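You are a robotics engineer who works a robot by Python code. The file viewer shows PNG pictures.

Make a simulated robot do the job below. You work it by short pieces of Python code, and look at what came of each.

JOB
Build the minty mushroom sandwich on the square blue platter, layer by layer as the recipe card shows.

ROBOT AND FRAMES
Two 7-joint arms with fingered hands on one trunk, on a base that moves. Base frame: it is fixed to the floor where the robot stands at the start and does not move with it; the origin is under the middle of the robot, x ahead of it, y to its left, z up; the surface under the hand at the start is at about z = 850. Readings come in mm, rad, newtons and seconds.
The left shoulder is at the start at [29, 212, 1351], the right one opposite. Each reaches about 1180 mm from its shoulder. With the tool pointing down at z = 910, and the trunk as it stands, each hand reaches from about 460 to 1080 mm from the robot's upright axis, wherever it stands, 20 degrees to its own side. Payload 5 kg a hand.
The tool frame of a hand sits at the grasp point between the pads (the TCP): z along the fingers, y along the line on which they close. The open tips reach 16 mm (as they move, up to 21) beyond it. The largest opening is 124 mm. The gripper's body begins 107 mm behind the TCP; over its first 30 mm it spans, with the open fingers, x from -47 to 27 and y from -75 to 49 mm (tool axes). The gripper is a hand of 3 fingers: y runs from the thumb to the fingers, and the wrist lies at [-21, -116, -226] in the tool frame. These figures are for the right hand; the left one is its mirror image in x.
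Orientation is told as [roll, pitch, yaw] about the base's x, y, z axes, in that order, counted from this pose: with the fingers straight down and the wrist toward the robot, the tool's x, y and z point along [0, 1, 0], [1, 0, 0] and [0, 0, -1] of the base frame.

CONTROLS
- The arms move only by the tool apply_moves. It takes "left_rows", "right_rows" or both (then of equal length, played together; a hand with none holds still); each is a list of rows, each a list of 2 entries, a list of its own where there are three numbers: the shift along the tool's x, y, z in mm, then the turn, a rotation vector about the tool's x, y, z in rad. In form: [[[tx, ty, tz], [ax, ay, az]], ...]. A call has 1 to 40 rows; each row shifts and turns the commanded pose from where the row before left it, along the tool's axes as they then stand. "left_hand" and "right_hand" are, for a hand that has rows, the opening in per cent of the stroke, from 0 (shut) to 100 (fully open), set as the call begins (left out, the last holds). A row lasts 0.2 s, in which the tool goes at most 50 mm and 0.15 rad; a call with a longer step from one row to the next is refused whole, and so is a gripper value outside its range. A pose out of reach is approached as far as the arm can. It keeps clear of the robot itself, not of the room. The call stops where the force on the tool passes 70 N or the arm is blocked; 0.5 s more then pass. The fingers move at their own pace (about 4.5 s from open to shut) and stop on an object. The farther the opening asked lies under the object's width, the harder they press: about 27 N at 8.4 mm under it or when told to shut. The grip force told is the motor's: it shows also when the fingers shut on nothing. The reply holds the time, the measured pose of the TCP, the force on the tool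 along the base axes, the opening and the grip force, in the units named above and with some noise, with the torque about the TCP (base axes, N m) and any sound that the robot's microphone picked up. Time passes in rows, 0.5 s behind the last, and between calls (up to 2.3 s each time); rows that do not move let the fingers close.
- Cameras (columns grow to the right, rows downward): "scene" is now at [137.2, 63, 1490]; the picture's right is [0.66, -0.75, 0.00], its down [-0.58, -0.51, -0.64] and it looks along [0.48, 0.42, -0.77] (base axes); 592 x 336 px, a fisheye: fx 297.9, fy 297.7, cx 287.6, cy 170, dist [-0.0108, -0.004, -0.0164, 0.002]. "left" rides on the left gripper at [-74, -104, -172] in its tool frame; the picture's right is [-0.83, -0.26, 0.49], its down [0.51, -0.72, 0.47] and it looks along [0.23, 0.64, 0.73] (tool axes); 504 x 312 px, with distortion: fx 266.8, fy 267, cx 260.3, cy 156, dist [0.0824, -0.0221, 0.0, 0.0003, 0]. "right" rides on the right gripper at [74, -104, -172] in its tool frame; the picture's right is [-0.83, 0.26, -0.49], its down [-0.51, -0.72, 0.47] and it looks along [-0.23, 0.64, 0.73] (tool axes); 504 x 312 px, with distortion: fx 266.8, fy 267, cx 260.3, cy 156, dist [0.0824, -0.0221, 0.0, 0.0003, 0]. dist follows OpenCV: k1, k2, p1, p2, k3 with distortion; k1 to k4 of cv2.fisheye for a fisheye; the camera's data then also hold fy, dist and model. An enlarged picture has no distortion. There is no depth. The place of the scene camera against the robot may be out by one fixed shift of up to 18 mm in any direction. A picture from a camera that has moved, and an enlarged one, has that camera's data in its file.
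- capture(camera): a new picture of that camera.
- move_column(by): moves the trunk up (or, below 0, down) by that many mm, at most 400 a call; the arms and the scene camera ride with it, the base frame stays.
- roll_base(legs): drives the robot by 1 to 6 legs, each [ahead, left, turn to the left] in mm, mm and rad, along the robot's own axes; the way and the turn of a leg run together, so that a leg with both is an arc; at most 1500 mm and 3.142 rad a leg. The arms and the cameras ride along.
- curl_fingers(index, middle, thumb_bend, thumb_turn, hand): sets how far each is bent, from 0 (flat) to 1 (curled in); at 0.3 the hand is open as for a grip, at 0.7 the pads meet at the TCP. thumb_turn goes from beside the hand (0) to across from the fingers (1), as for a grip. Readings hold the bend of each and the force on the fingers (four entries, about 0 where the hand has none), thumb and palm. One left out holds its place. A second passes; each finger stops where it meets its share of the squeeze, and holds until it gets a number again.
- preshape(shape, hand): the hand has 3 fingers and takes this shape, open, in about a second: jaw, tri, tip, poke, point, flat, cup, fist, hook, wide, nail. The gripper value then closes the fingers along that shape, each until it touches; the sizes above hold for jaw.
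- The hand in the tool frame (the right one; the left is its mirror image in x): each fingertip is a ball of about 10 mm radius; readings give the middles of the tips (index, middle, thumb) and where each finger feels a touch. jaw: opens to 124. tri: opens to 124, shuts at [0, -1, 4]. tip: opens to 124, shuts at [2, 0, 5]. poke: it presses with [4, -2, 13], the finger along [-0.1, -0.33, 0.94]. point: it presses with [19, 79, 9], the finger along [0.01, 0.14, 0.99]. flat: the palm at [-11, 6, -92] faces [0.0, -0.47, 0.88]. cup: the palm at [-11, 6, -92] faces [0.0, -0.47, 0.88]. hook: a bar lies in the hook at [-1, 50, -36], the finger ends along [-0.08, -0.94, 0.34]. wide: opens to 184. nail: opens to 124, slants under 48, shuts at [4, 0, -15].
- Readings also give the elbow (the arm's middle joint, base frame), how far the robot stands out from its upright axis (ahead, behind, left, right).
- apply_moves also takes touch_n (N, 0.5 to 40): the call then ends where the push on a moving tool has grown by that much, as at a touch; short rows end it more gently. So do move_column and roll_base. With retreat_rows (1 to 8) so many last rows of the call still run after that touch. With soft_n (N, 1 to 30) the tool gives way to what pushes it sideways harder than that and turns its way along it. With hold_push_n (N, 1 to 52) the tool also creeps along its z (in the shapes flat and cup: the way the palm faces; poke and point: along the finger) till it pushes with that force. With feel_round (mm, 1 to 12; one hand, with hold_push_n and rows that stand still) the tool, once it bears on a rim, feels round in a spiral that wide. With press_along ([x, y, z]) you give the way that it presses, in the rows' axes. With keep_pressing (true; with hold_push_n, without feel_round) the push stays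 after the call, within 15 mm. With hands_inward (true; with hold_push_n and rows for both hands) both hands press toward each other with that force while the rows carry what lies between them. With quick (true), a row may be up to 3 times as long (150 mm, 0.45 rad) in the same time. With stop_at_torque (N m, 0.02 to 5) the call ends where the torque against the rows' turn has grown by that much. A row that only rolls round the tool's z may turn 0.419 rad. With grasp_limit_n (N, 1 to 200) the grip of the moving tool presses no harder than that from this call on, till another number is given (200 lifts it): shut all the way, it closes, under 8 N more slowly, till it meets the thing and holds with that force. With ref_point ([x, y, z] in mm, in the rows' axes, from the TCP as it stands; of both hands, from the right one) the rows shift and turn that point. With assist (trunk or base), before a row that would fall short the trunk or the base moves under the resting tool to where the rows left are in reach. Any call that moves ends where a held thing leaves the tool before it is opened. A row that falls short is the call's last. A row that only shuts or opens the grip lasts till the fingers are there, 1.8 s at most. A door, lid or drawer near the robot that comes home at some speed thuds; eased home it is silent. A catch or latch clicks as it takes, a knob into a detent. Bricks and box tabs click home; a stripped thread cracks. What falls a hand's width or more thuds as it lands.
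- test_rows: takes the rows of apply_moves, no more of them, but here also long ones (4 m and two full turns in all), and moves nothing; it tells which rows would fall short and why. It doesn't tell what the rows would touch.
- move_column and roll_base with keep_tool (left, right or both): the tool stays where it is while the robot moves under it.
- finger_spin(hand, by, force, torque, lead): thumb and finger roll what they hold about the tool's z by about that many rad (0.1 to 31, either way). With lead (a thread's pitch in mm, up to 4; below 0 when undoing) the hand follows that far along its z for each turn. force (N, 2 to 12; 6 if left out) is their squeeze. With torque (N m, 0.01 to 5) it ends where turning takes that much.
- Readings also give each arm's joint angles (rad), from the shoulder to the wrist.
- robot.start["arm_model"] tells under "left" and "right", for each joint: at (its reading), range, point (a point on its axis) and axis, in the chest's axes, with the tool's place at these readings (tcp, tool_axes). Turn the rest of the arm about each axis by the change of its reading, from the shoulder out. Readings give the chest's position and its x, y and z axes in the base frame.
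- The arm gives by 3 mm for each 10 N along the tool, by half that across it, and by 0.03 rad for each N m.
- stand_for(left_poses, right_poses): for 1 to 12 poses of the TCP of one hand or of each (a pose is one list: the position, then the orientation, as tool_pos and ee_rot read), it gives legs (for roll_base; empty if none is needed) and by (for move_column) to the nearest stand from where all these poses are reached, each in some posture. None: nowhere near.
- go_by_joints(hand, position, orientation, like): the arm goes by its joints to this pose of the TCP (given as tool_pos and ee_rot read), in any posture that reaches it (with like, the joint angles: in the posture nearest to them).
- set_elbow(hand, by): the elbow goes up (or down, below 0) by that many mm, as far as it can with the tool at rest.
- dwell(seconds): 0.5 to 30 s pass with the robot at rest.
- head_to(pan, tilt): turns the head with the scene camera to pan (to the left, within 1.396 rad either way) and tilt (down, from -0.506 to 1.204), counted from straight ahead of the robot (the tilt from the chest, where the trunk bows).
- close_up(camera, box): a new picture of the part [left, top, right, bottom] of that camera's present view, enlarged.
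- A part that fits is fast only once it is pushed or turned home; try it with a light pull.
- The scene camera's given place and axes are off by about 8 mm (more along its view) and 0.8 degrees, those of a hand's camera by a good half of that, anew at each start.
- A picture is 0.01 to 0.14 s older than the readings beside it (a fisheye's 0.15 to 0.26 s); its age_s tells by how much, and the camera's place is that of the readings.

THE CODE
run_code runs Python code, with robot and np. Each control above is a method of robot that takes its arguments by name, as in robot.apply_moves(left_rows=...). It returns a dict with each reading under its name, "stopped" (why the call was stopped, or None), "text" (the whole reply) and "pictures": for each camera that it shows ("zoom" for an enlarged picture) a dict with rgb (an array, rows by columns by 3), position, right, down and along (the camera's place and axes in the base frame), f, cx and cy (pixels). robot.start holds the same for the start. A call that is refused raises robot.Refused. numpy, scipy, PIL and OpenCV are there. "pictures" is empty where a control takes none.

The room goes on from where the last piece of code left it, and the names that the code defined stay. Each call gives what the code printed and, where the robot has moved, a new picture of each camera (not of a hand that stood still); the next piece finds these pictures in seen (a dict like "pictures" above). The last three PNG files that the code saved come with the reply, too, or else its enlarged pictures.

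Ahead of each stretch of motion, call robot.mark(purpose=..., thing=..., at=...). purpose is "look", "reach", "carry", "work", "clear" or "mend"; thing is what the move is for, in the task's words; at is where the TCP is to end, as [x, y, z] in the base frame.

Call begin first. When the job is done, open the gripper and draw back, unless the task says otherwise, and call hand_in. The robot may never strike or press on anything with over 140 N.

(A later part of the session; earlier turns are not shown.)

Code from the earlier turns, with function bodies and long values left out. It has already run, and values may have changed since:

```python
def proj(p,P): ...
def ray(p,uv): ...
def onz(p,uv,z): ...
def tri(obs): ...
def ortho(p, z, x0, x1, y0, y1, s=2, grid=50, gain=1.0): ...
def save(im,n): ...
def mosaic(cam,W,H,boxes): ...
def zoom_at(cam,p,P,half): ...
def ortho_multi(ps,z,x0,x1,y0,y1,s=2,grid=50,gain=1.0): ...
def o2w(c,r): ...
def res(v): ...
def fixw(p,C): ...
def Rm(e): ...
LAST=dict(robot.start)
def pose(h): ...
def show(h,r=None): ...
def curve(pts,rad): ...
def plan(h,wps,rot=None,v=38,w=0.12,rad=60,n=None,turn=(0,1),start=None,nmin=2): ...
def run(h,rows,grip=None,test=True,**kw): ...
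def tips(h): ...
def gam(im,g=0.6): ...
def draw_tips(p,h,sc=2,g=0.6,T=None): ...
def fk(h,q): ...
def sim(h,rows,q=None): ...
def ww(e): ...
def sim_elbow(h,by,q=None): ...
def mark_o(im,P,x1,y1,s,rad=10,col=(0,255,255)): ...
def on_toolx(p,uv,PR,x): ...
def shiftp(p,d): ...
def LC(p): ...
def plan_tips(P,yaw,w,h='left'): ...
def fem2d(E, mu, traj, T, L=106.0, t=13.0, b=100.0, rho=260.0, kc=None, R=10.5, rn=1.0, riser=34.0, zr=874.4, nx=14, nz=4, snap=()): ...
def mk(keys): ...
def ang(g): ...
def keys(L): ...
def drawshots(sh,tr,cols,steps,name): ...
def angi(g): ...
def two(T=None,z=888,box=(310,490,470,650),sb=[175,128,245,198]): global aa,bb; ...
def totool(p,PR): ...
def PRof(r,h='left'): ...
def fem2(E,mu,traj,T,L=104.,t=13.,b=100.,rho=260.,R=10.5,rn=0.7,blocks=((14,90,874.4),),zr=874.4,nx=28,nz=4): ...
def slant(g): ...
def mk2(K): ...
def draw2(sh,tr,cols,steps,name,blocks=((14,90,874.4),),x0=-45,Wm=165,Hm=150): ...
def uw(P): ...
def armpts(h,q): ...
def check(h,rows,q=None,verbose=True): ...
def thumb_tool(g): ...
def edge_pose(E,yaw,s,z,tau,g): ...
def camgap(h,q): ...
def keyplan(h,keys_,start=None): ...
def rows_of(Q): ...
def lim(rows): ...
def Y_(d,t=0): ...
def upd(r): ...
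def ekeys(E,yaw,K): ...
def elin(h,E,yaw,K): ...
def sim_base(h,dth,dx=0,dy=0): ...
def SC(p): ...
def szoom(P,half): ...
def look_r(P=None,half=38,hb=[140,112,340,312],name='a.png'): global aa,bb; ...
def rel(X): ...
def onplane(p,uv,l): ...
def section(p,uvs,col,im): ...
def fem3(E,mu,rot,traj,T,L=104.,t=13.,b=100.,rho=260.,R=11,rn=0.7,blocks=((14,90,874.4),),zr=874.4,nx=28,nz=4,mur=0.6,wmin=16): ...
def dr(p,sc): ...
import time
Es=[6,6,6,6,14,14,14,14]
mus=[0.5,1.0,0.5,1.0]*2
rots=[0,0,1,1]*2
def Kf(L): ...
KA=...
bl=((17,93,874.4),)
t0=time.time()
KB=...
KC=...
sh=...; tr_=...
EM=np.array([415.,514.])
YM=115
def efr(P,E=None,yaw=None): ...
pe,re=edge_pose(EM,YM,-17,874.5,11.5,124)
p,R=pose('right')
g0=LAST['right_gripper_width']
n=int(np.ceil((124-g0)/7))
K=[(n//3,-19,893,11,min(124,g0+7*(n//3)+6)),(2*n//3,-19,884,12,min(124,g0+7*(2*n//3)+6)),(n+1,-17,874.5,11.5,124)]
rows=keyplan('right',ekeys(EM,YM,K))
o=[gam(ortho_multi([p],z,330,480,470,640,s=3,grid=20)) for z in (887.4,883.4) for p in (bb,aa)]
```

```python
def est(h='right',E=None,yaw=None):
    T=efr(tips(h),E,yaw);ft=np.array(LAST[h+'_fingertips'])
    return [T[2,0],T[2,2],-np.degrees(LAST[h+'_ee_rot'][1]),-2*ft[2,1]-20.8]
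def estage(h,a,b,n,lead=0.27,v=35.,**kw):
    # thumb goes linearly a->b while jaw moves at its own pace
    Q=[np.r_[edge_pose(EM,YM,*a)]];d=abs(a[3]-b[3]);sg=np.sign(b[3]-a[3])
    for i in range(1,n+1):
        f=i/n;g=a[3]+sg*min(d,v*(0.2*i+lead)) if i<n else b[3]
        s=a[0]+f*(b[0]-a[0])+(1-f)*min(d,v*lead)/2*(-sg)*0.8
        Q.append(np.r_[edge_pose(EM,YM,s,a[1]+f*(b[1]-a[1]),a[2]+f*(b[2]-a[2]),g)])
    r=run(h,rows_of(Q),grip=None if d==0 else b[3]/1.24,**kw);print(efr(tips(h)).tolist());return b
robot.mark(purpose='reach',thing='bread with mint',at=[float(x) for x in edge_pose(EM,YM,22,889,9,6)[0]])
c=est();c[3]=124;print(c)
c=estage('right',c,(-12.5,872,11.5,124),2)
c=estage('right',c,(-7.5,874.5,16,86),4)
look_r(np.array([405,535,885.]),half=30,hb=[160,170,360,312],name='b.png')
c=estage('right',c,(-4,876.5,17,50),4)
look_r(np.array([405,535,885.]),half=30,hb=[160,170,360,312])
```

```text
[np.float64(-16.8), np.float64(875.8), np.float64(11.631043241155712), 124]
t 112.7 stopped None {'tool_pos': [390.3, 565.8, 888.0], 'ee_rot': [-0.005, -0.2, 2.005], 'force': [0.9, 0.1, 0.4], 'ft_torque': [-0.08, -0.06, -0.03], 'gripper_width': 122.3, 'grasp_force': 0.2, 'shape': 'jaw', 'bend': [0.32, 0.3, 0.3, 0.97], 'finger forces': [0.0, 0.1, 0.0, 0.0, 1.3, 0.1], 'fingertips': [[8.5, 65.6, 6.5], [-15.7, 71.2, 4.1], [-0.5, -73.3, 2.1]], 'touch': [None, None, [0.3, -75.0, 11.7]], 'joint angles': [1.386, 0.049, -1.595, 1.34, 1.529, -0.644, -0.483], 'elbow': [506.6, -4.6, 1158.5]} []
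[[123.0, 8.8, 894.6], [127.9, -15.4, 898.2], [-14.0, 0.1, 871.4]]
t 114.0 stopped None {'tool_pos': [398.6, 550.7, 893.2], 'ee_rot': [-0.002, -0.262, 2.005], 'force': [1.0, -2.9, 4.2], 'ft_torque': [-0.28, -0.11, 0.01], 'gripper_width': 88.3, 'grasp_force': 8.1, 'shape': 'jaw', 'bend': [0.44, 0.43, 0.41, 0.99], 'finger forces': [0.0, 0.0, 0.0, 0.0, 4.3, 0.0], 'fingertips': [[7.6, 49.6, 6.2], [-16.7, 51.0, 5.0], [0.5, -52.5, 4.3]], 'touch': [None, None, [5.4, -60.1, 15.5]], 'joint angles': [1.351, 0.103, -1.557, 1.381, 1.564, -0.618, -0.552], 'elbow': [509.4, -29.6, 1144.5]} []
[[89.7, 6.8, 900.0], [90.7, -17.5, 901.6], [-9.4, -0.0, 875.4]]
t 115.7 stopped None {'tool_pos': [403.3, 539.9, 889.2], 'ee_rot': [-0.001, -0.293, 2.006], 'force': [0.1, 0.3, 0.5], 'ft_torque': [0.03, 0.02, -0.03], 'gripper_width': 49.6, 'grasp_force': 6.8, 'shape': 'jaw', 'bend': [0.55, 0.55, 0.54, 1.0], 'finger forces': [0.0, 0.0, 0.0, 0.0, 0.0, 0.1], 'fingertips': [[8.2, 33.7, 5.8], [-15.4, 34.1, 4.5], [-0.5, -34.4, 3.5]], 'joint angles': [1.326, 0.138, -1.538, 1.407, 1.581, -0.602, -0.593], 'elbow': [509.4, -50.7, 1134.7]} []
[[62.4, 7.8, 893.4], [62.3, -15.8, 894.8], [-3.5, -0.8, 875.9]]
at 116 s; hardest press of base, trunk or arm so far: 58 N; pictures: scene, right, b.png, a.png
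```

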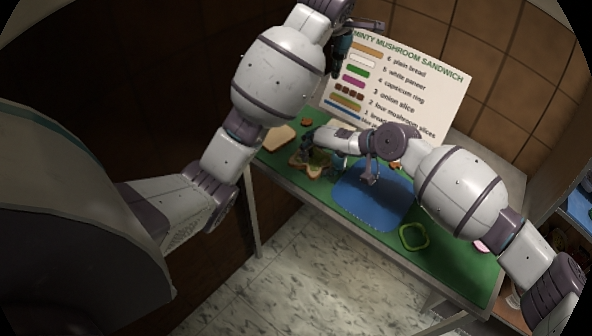

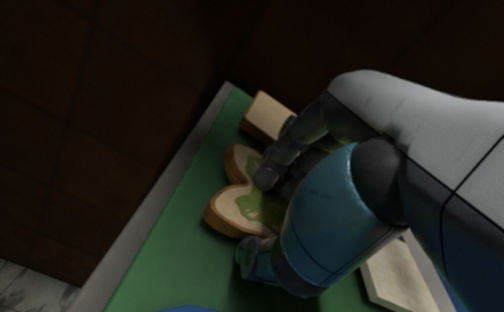

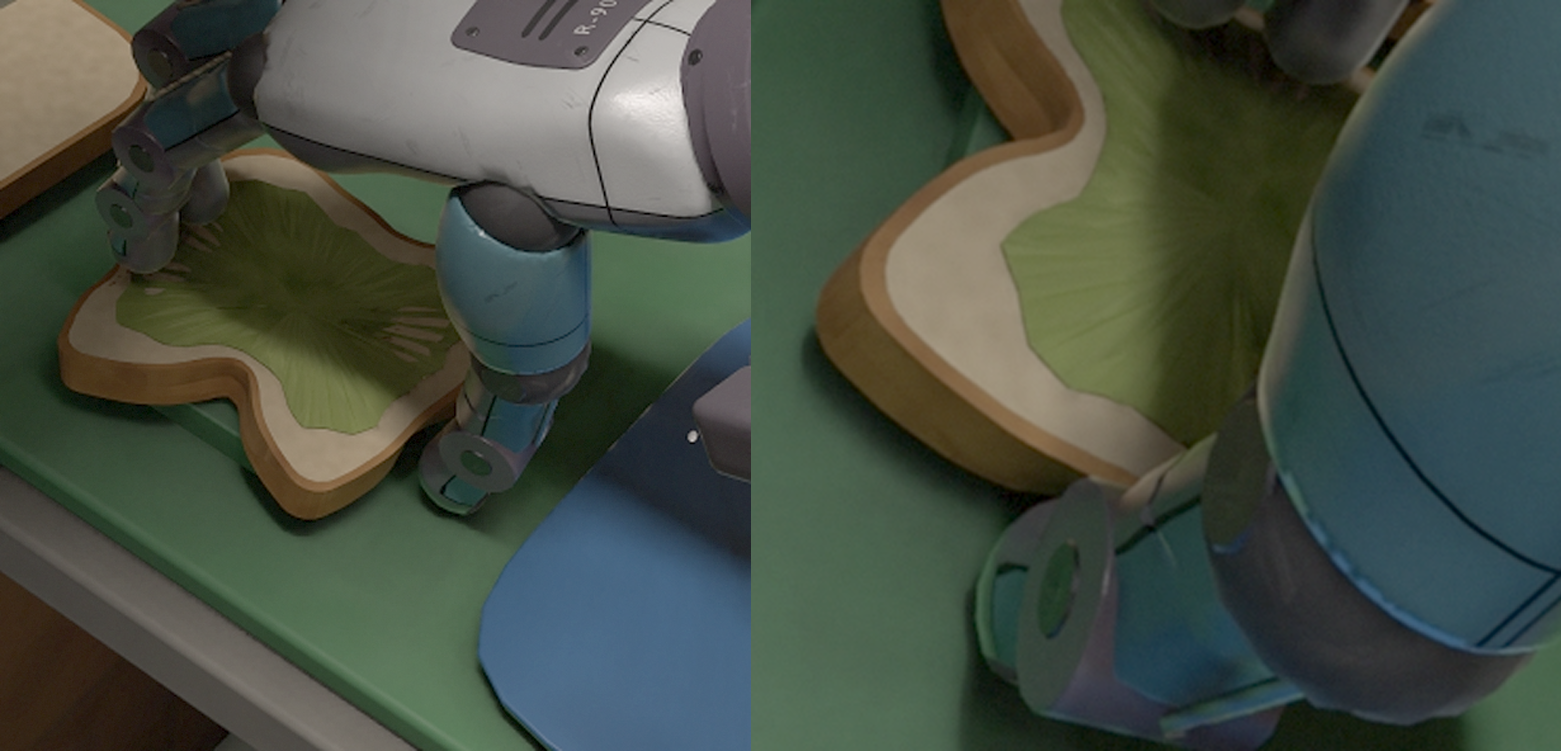

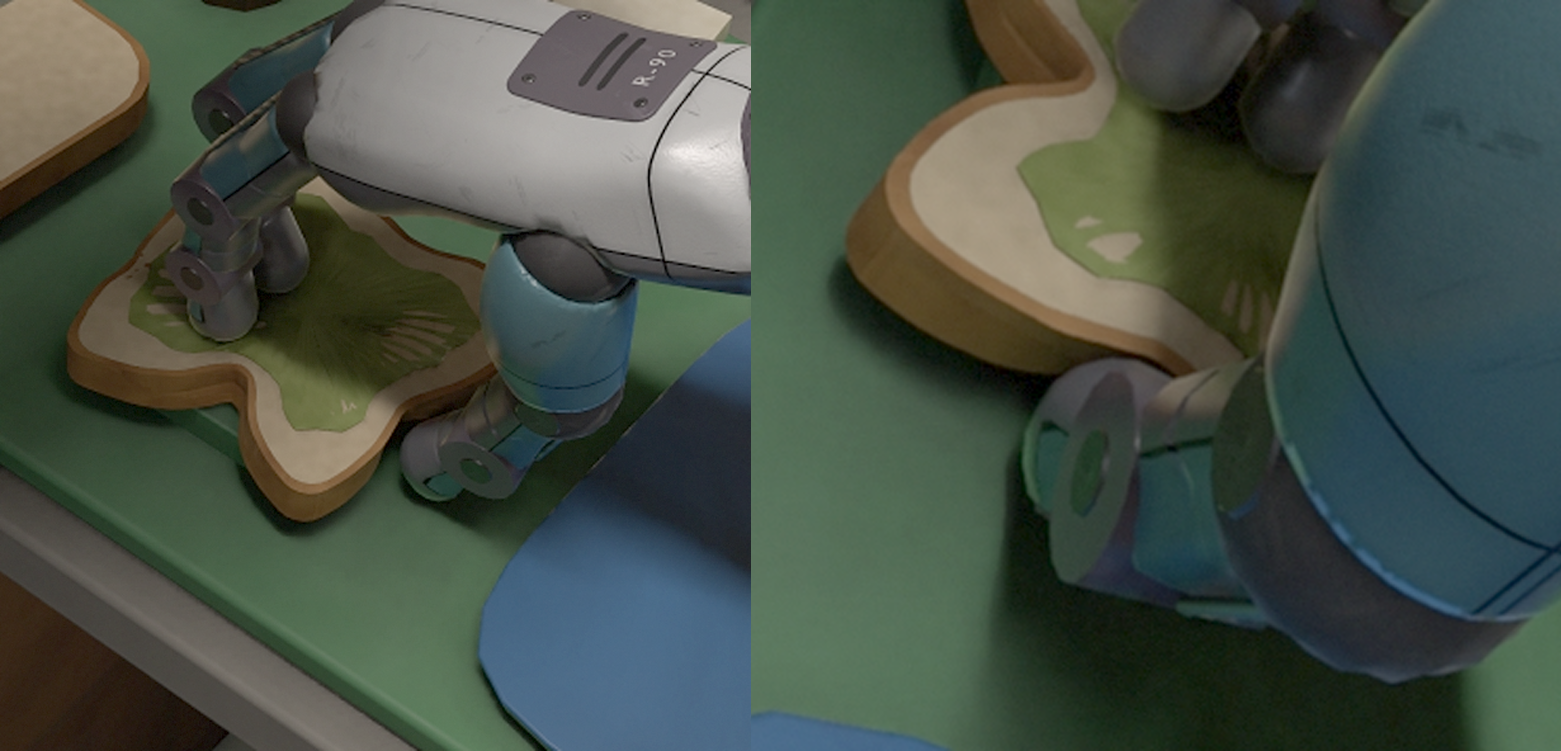

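```python
T=tips('right')
b1=szoom(T[2]+[0,8,8],14)
u,v=proj(seen['right'],T[2]+[0,8,8])
a1=robot.close_up(camera='right',box=[int(u-50),int(v-35),int(u+40),int(v+35)])['pictures']['zoom']
A=draw_tips(a1,'right',sc=750/a1['rgb'].shape[0],g=0.5);B=draw_tips(b1,'right',sc=750/b1['rgb'].shape[0],g=0.5)
save(np.hstack([B[:749],A[:749,150:1050]]),'a.png')
o=[gam(ortho_multi([p],z,350,470,480,580,s=4,grid=20),0.5) for z in (888,894) for p in (bb,aa)]
save(np.vstack([np.hstack(o[:2]),np.hstack(o[2:])]),'o.png')
```

```text
at 116 s; hardest press of base, trunk or arm so far: 58 N; pictures: a.png, o.png
```

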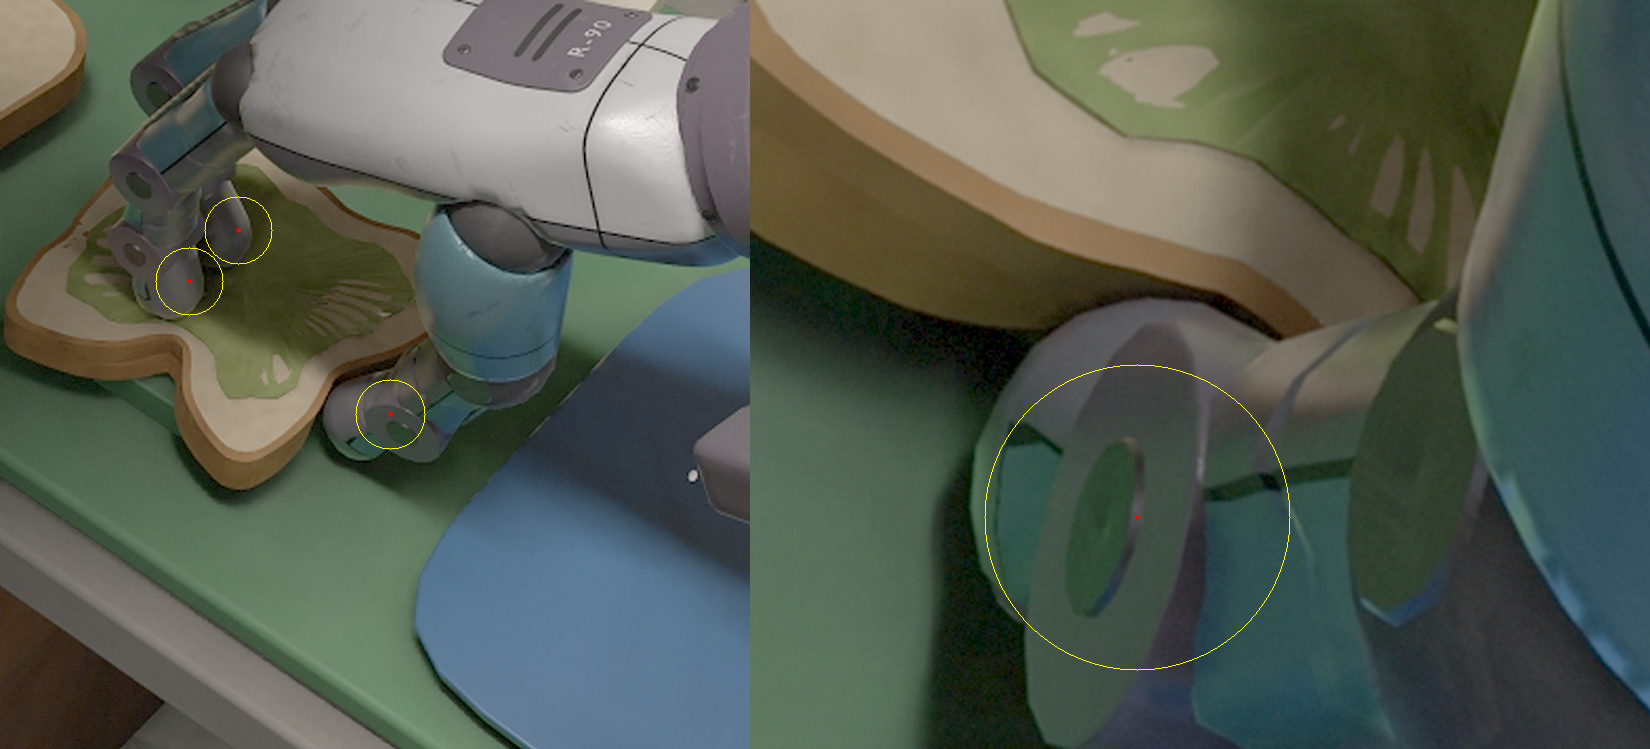

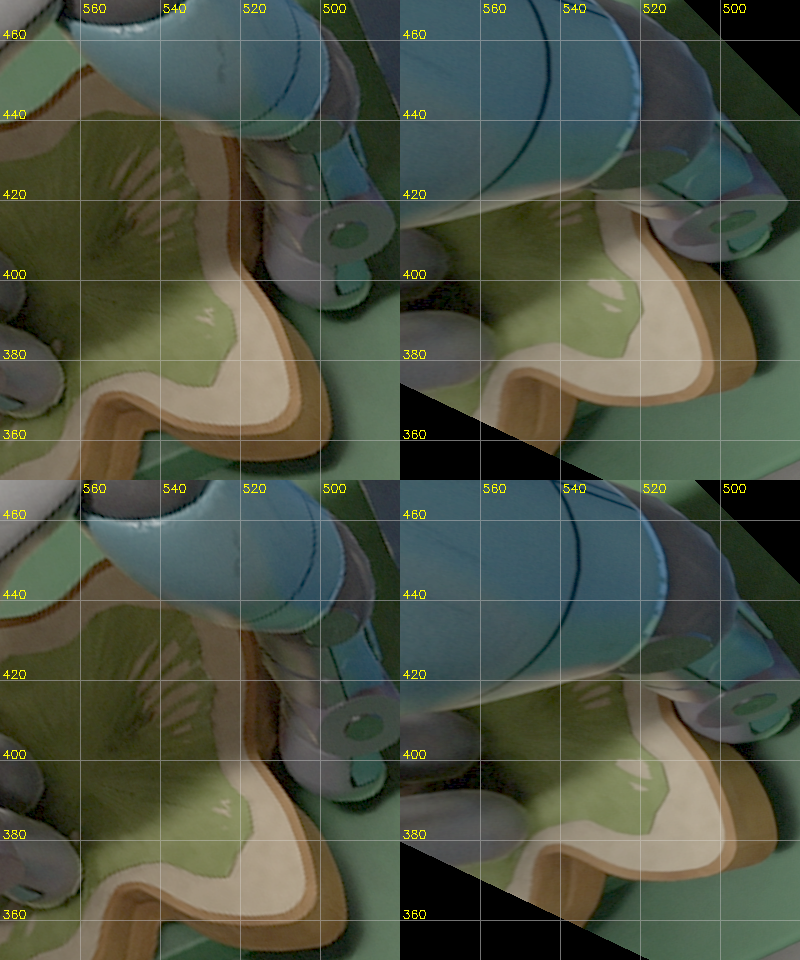

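```python
H=[(0,-14,872,130,898),(0.1,-10,872,130,897),(0.5,-4,875.4,95,900),(0.9,1,876,66,894)]
K1=Kf(H+[(1.2,2,886,66,892),(1.5,9,896,66,892),(1.8,22,899,66,892),(2.2,40,890,66,892),(2.3,40,890,66,892),(2.9,45,960,70,967),(3.2,45,960,70,967)])
K2=Kf(H+[(1.2,2,885,66,892),(1.5,9,890,66,892),(1.8,22,891,66,892),(2.2,40,890,66,892),(2.3,40,890,66,892),(2.9,45,960,70,967),(3.2,45,960,70,967)])
K3=Kf(H+[(1.2,2,890,66,892),(1.5,9,904,66,892),(1.8,24,908,66,892),(2.0,33,898,66,892),(2.2,40,890,66,892),(2.3,40,890,66,892),(2.9,45,960,70,967),(3.2,45,960,70,967)])
bl=((21,97,874.4),)
for K,nm in((K1,'f.png'),(K2,'g.png'),(K3,'h.png')):
    sh,tr_=fem3(Es,mus,rots,mk2(K),3.1,blocks=bl)
    draw2(sh,tr_,[0,1,2,3,6,7],[8,12,15,17,19,22,30],nm,blocks=bl,Wm=140,Hm=100,x0=-25)
```

```text
at 116 s; hardest press of base, trunk or arm so far: 58 N; pictures: f.png, g.png, h.png
```

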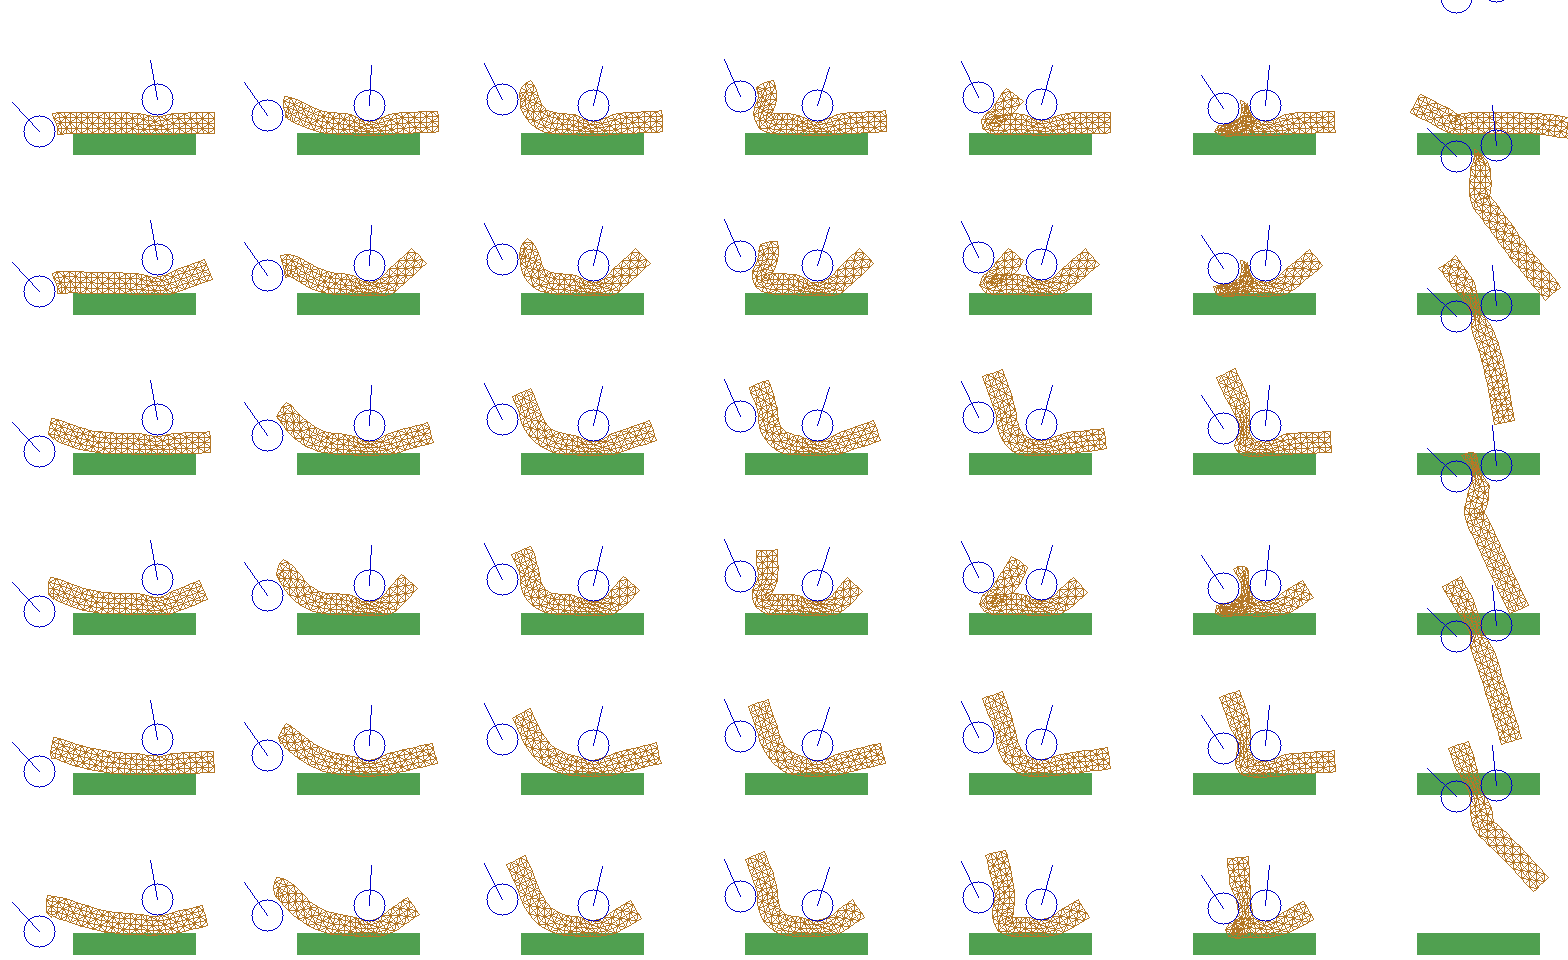

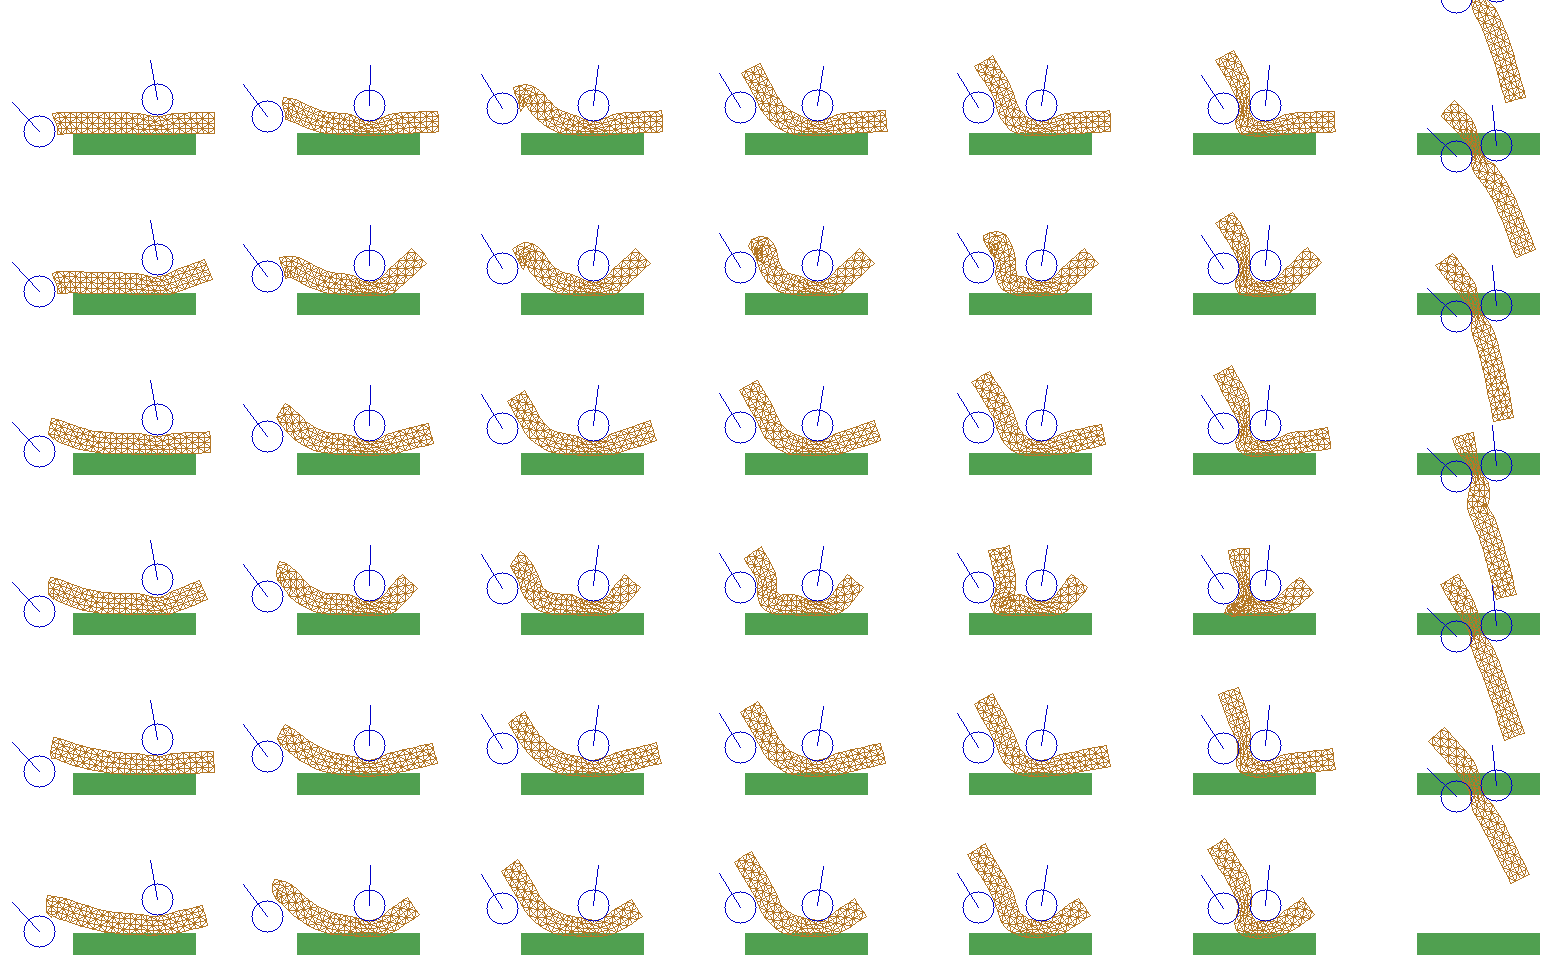

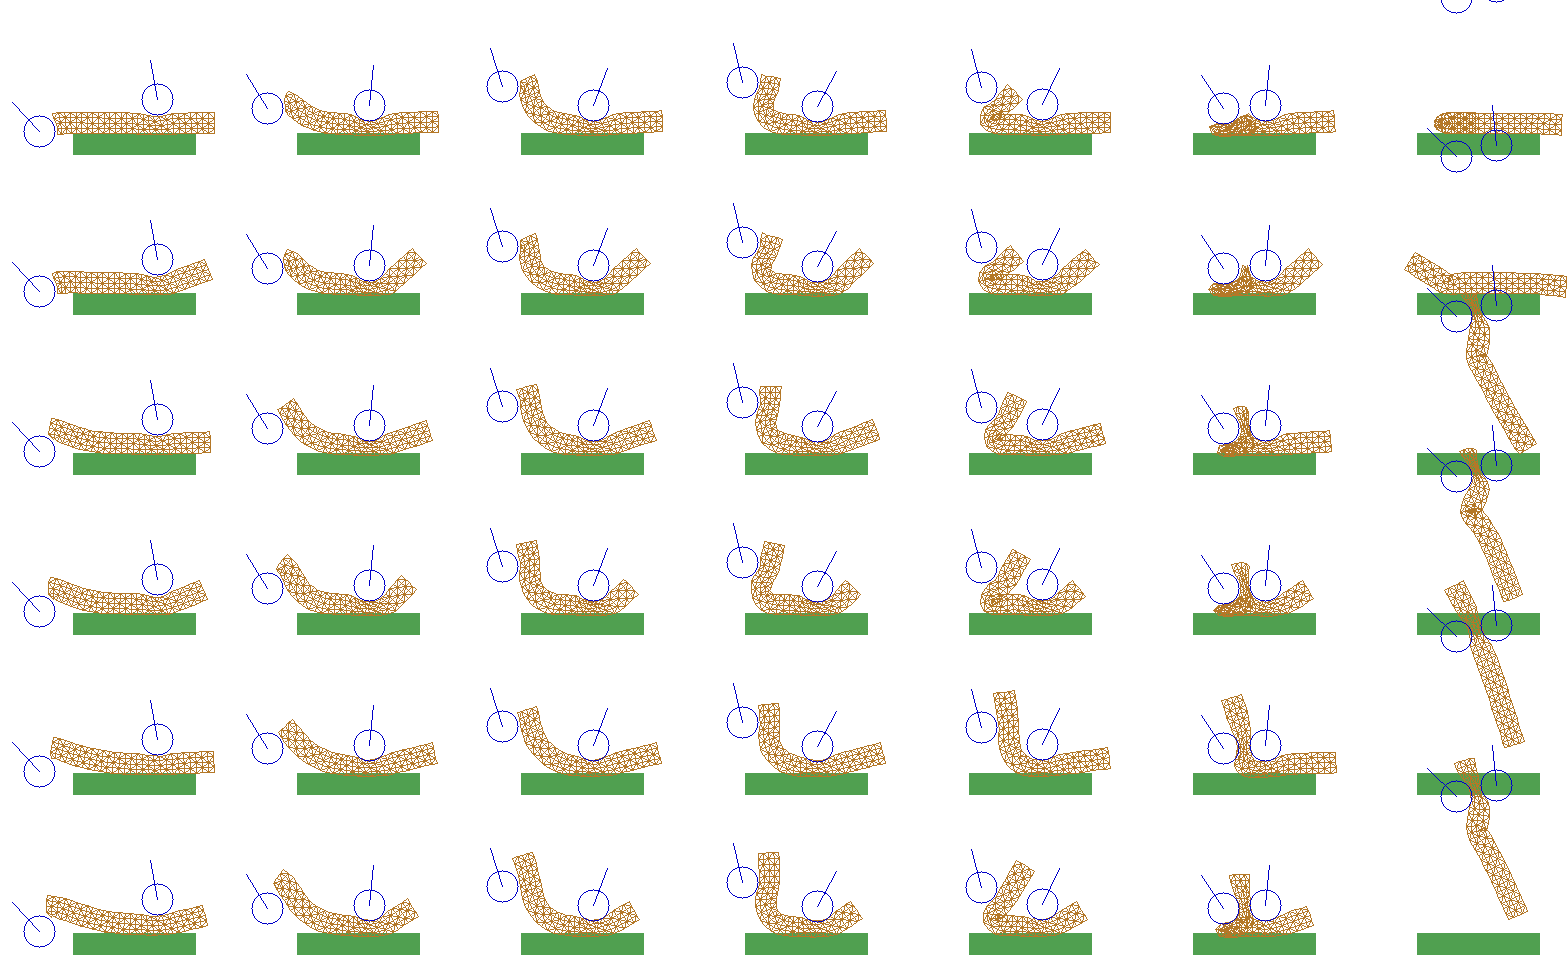

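```python
c=estage('right',c,(-2,885.5,8.5,46),3)
look_r(np.array([405,535,888.]),half=30,hb=[160,150,360,300],name='b.png')
c=estage('right',c,(5,890,5,38),2)
look_r(np.array([405,535,888.]),half=30,hb=[160,150,360,300])
```

```text
t 117.0 stopped None {'tool_pos': [403.2, 540.6, 894.7], 'ee_rot': [0.0, -0.144, 2.006], 'force': [-0.2, -0.2, 1.8], 'ft_torque': [0.05, 0.05, 0.0], 'gripper_width': 44.4, 'grasp_force': 0.1, 'shape': 'jaw', 'bend': [0.55, 0.55, 0.56, 1.0], 'finger forces': [0.0, 0.1, 0.1, 0.0, 0.0, 0.0], 'fingertips': [[10.4, 32.8, 5.2], [-16.8, 32.6, 5.1], [0.3, -35.0, 3.4]], 'joint angles': [1.417, 0.086, -1.607, 1.386, 1.515, -0.691, -0.442], 'elbow': [518.4, -18.7, 1174.1]} []
[[62.3, 9.8, 894.3], [62.1, -17.4, 894.3], [-5.1, -0.2, 886.3]]
t 117.9 stopped None {'tool_pos': [402.0, 544.4, 895.7], 'ee_rot': [0.002, -0.081, 2.004], 'force': [0.1, -1.1, 1.8], 'ft_torque': [0.05, 0.01, 0.03], 'gripper_width': 38.2, 'grasp_force': 6.2, 'shape': 'jaw', 'bend': [0.6, 0.58, 0.59, 1.0], 'finger forces': [0.0, 0.1, 0.0, 0.0, 0.1, 0.0], 'fingertips': [[8.9, 26.9, 3.8], [-16.1, 29.2, 4.3], [0.8, -22.9, 2.3]], 'joint angles': [1.447, 0.052, -1.627, 1.365, 1.499, -0.738, -0.398], 'elbow': [517.5, -3.0, 1184.6]} []
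[[60.2, 7.8, 894.1], [62.5, -17.2, 893.7], [10.4, -0.2, 891.6]]
at 118 s; hardest press of base, trunk or arm so far: 58 N; pictures: scene, right, b.png, a.png
```

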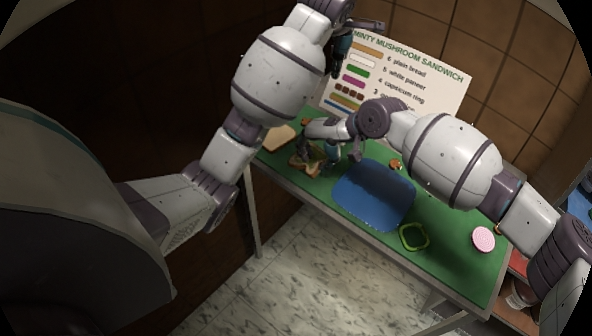

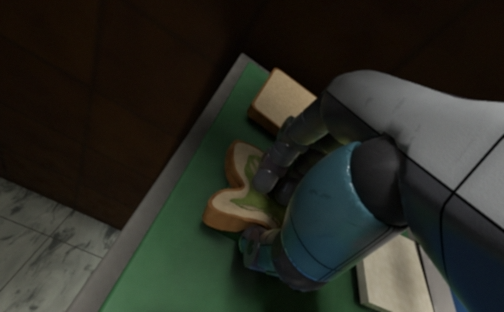

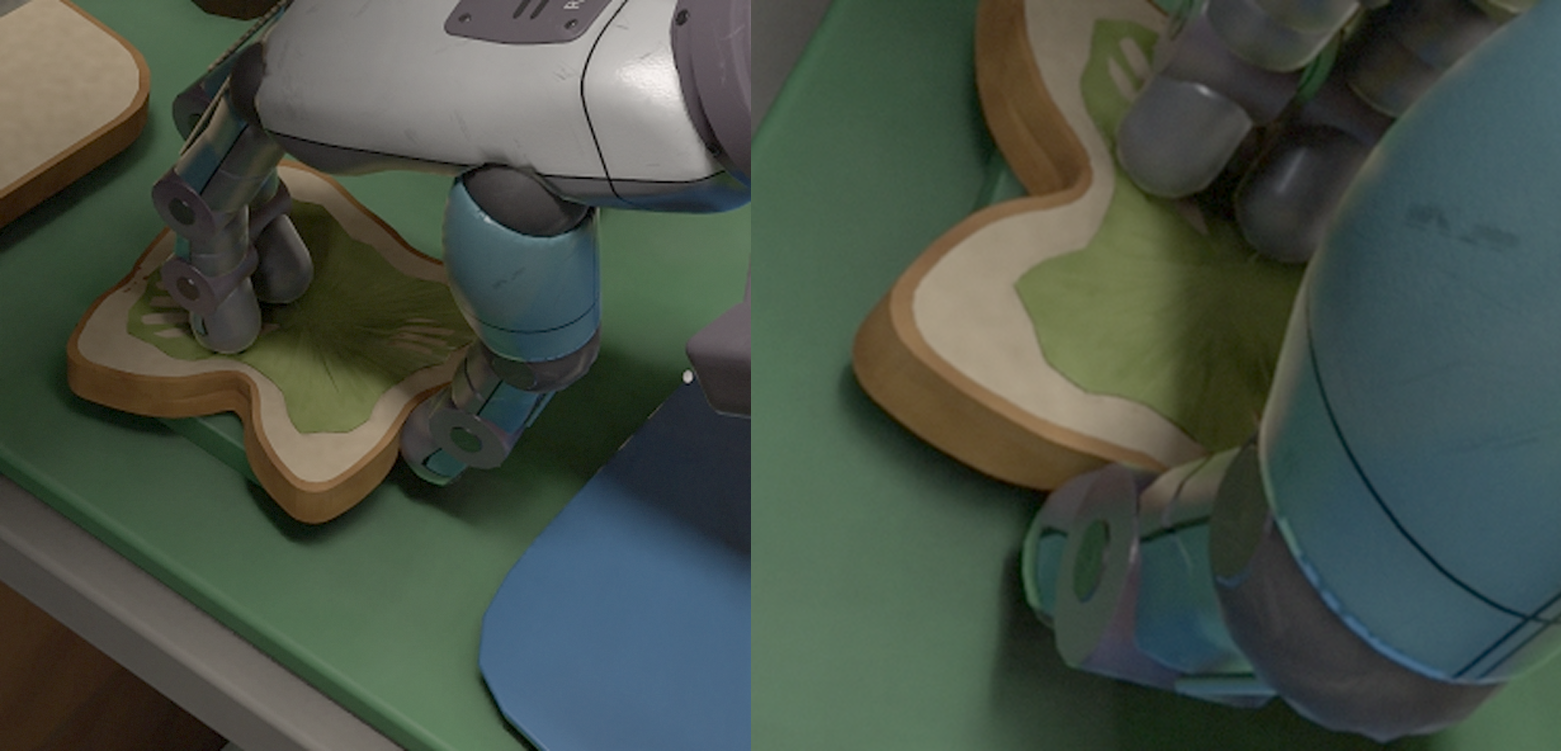

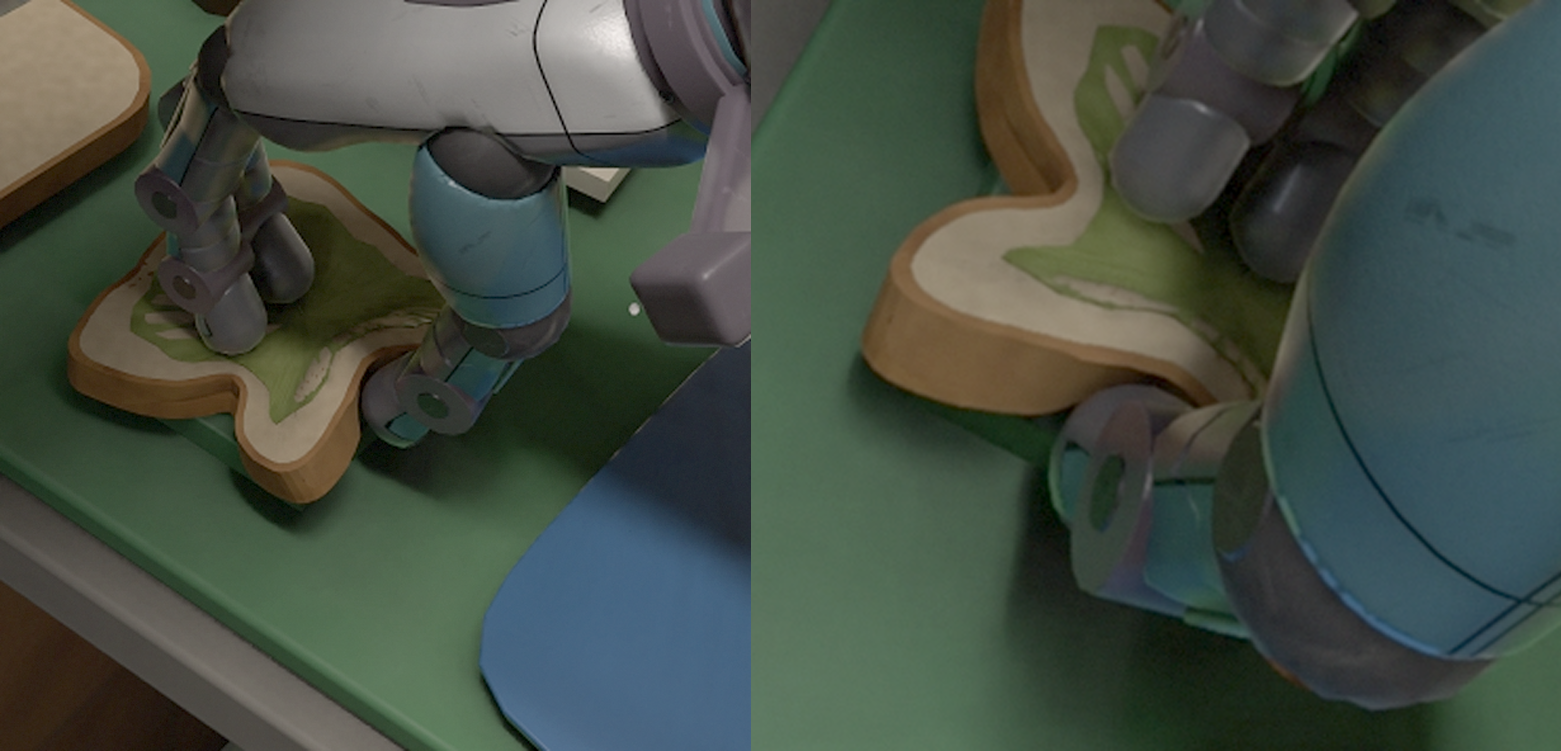

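```python
def look2(P,hs=16,hr=(55,40),name='a.png',g=0.5):
    global a1,b1
    b1=szoom(P,hs);u,v=proj(seen['right'],P) if False else proj(robot.capture(camera='right')['pictures']['right'],P)
    v=min(v,312-hr[1])
    a1=robot.close_up(camera='right',box=[int(u-hr[0]),int(v-hr[1]),int(u+hr[0]),int(v+hr[1])])['pictures']['zoom']
    A=draw_tips(a1,'right',sc=750/a1['rgb'].shape[0],g=g);B=draw_tips(b1,'right',sc=750/b1['rgb'].shape[0],g=g)
    save(np.hstack([B[:749],A[:749,100:1000]]),name)
T=tips('right');look2(T[2]+[-8,12,0])
o=[gam(ortho_multi([p],z,350,450,490,580,s=4,grid=20),0.5) for p in (b1,a1) for z in (886,892,898,904)]
save(np.vstack([np.hstack(o[:4]),np.hstack(o[4:])]),'o.png')
```

```text
at 118 s; hardest press of base, trunk or arm so far: 58 N; pictures: a.png, o.png
```

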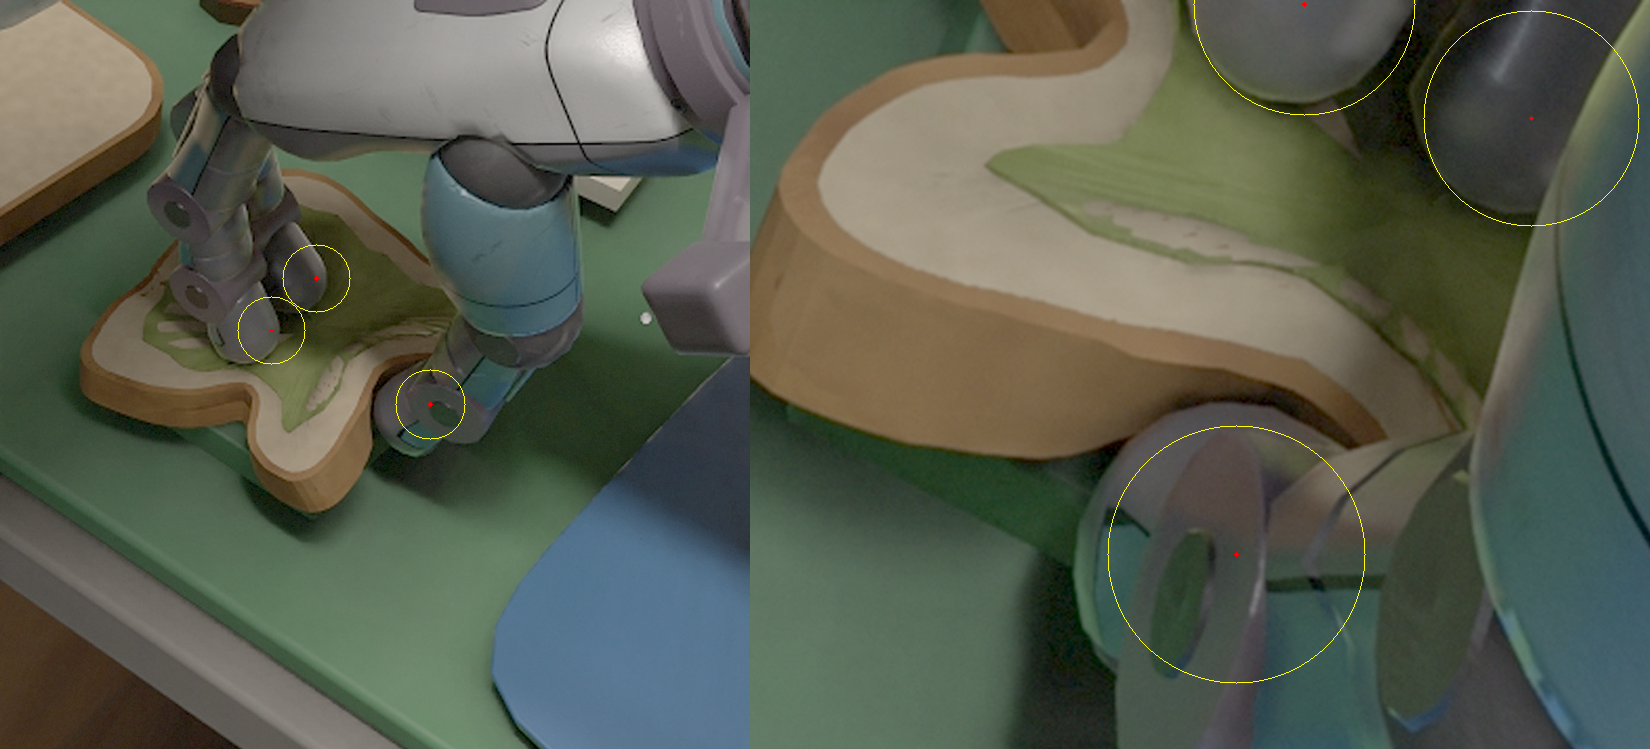

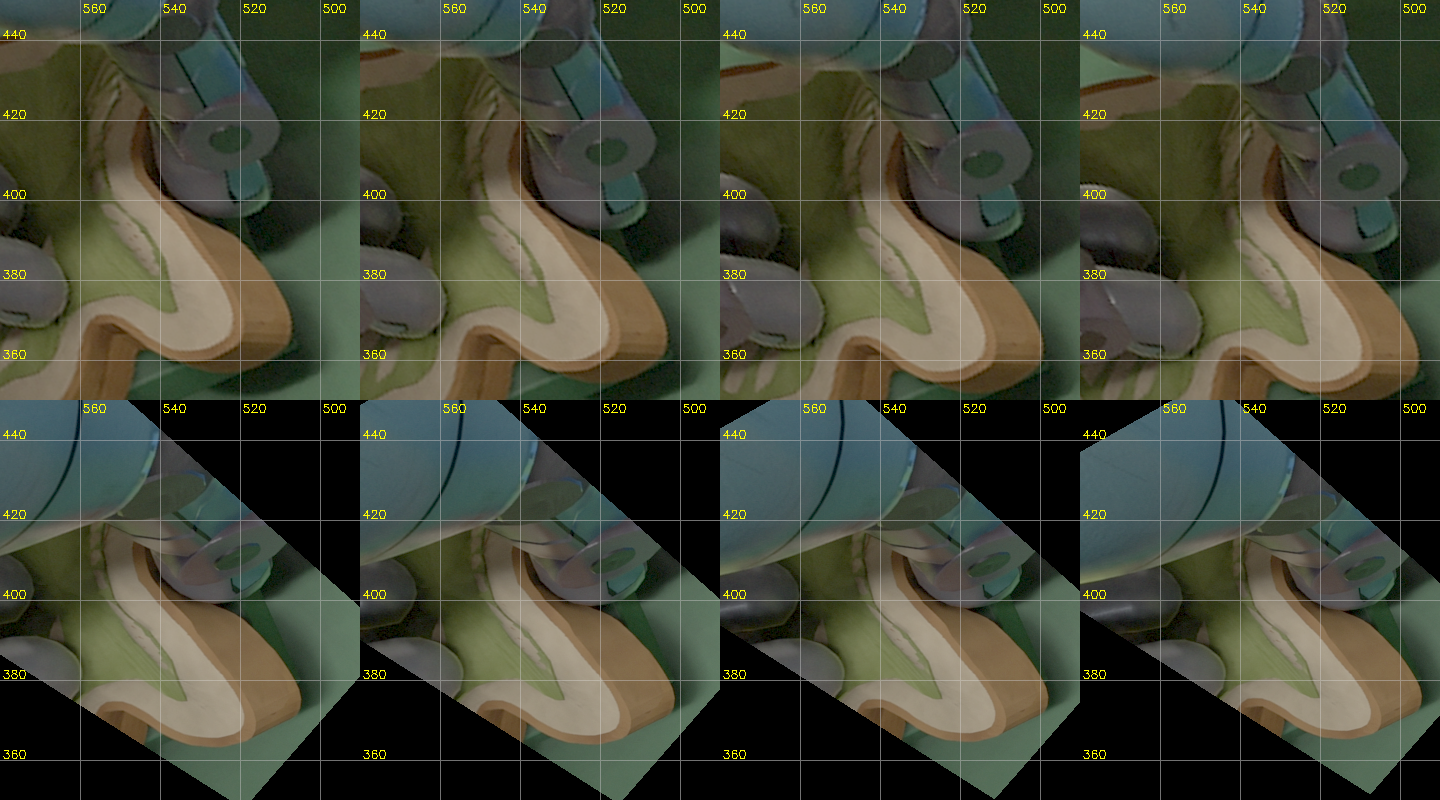

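```python
c=estage('right',c,(16,889,9,26),2)
look2(tips('right')[2]+[-8,12,0],hs=20,hr=(66,48))
```

```text
t 118.8 stopped None {'tool_pos': [398.9, 549.0, 896.3], 'ee_rot': [-0.003, -0.15, 2.007], 'force': [-0.1, 0.7, 1.3], 'ft_torque': [0.02, 0.0, -0.01], 'gripper_width': 30.1, 'grasp_force': 7.6, 'shape': 'jaw', 'bend': [0.64, 0.61, 0.62, 1.0], 'finger forces': [0.0, 0.0, 0.0, 0.0, 0.1, 0.0], 'fingertips': [[9.0, 20.7, 2.7], [-15.6, 24.7, 4.2], [0.3, -17.4, 2.5]], 'joint angles': [1.412, 0.072, -1.6, 1.375, 1.51, -0.691, -0.442], 'elbow': [512.3, -12.4, 1168.5]} []
[[59.4, 8.8, 896.7], [63.6, -15.8, 895.9], [21.7, 0.1, 891.2]]
at 119 s; hardest press of base, trunk or arm so far: 58 N; pictures: scene, right, a.png
```

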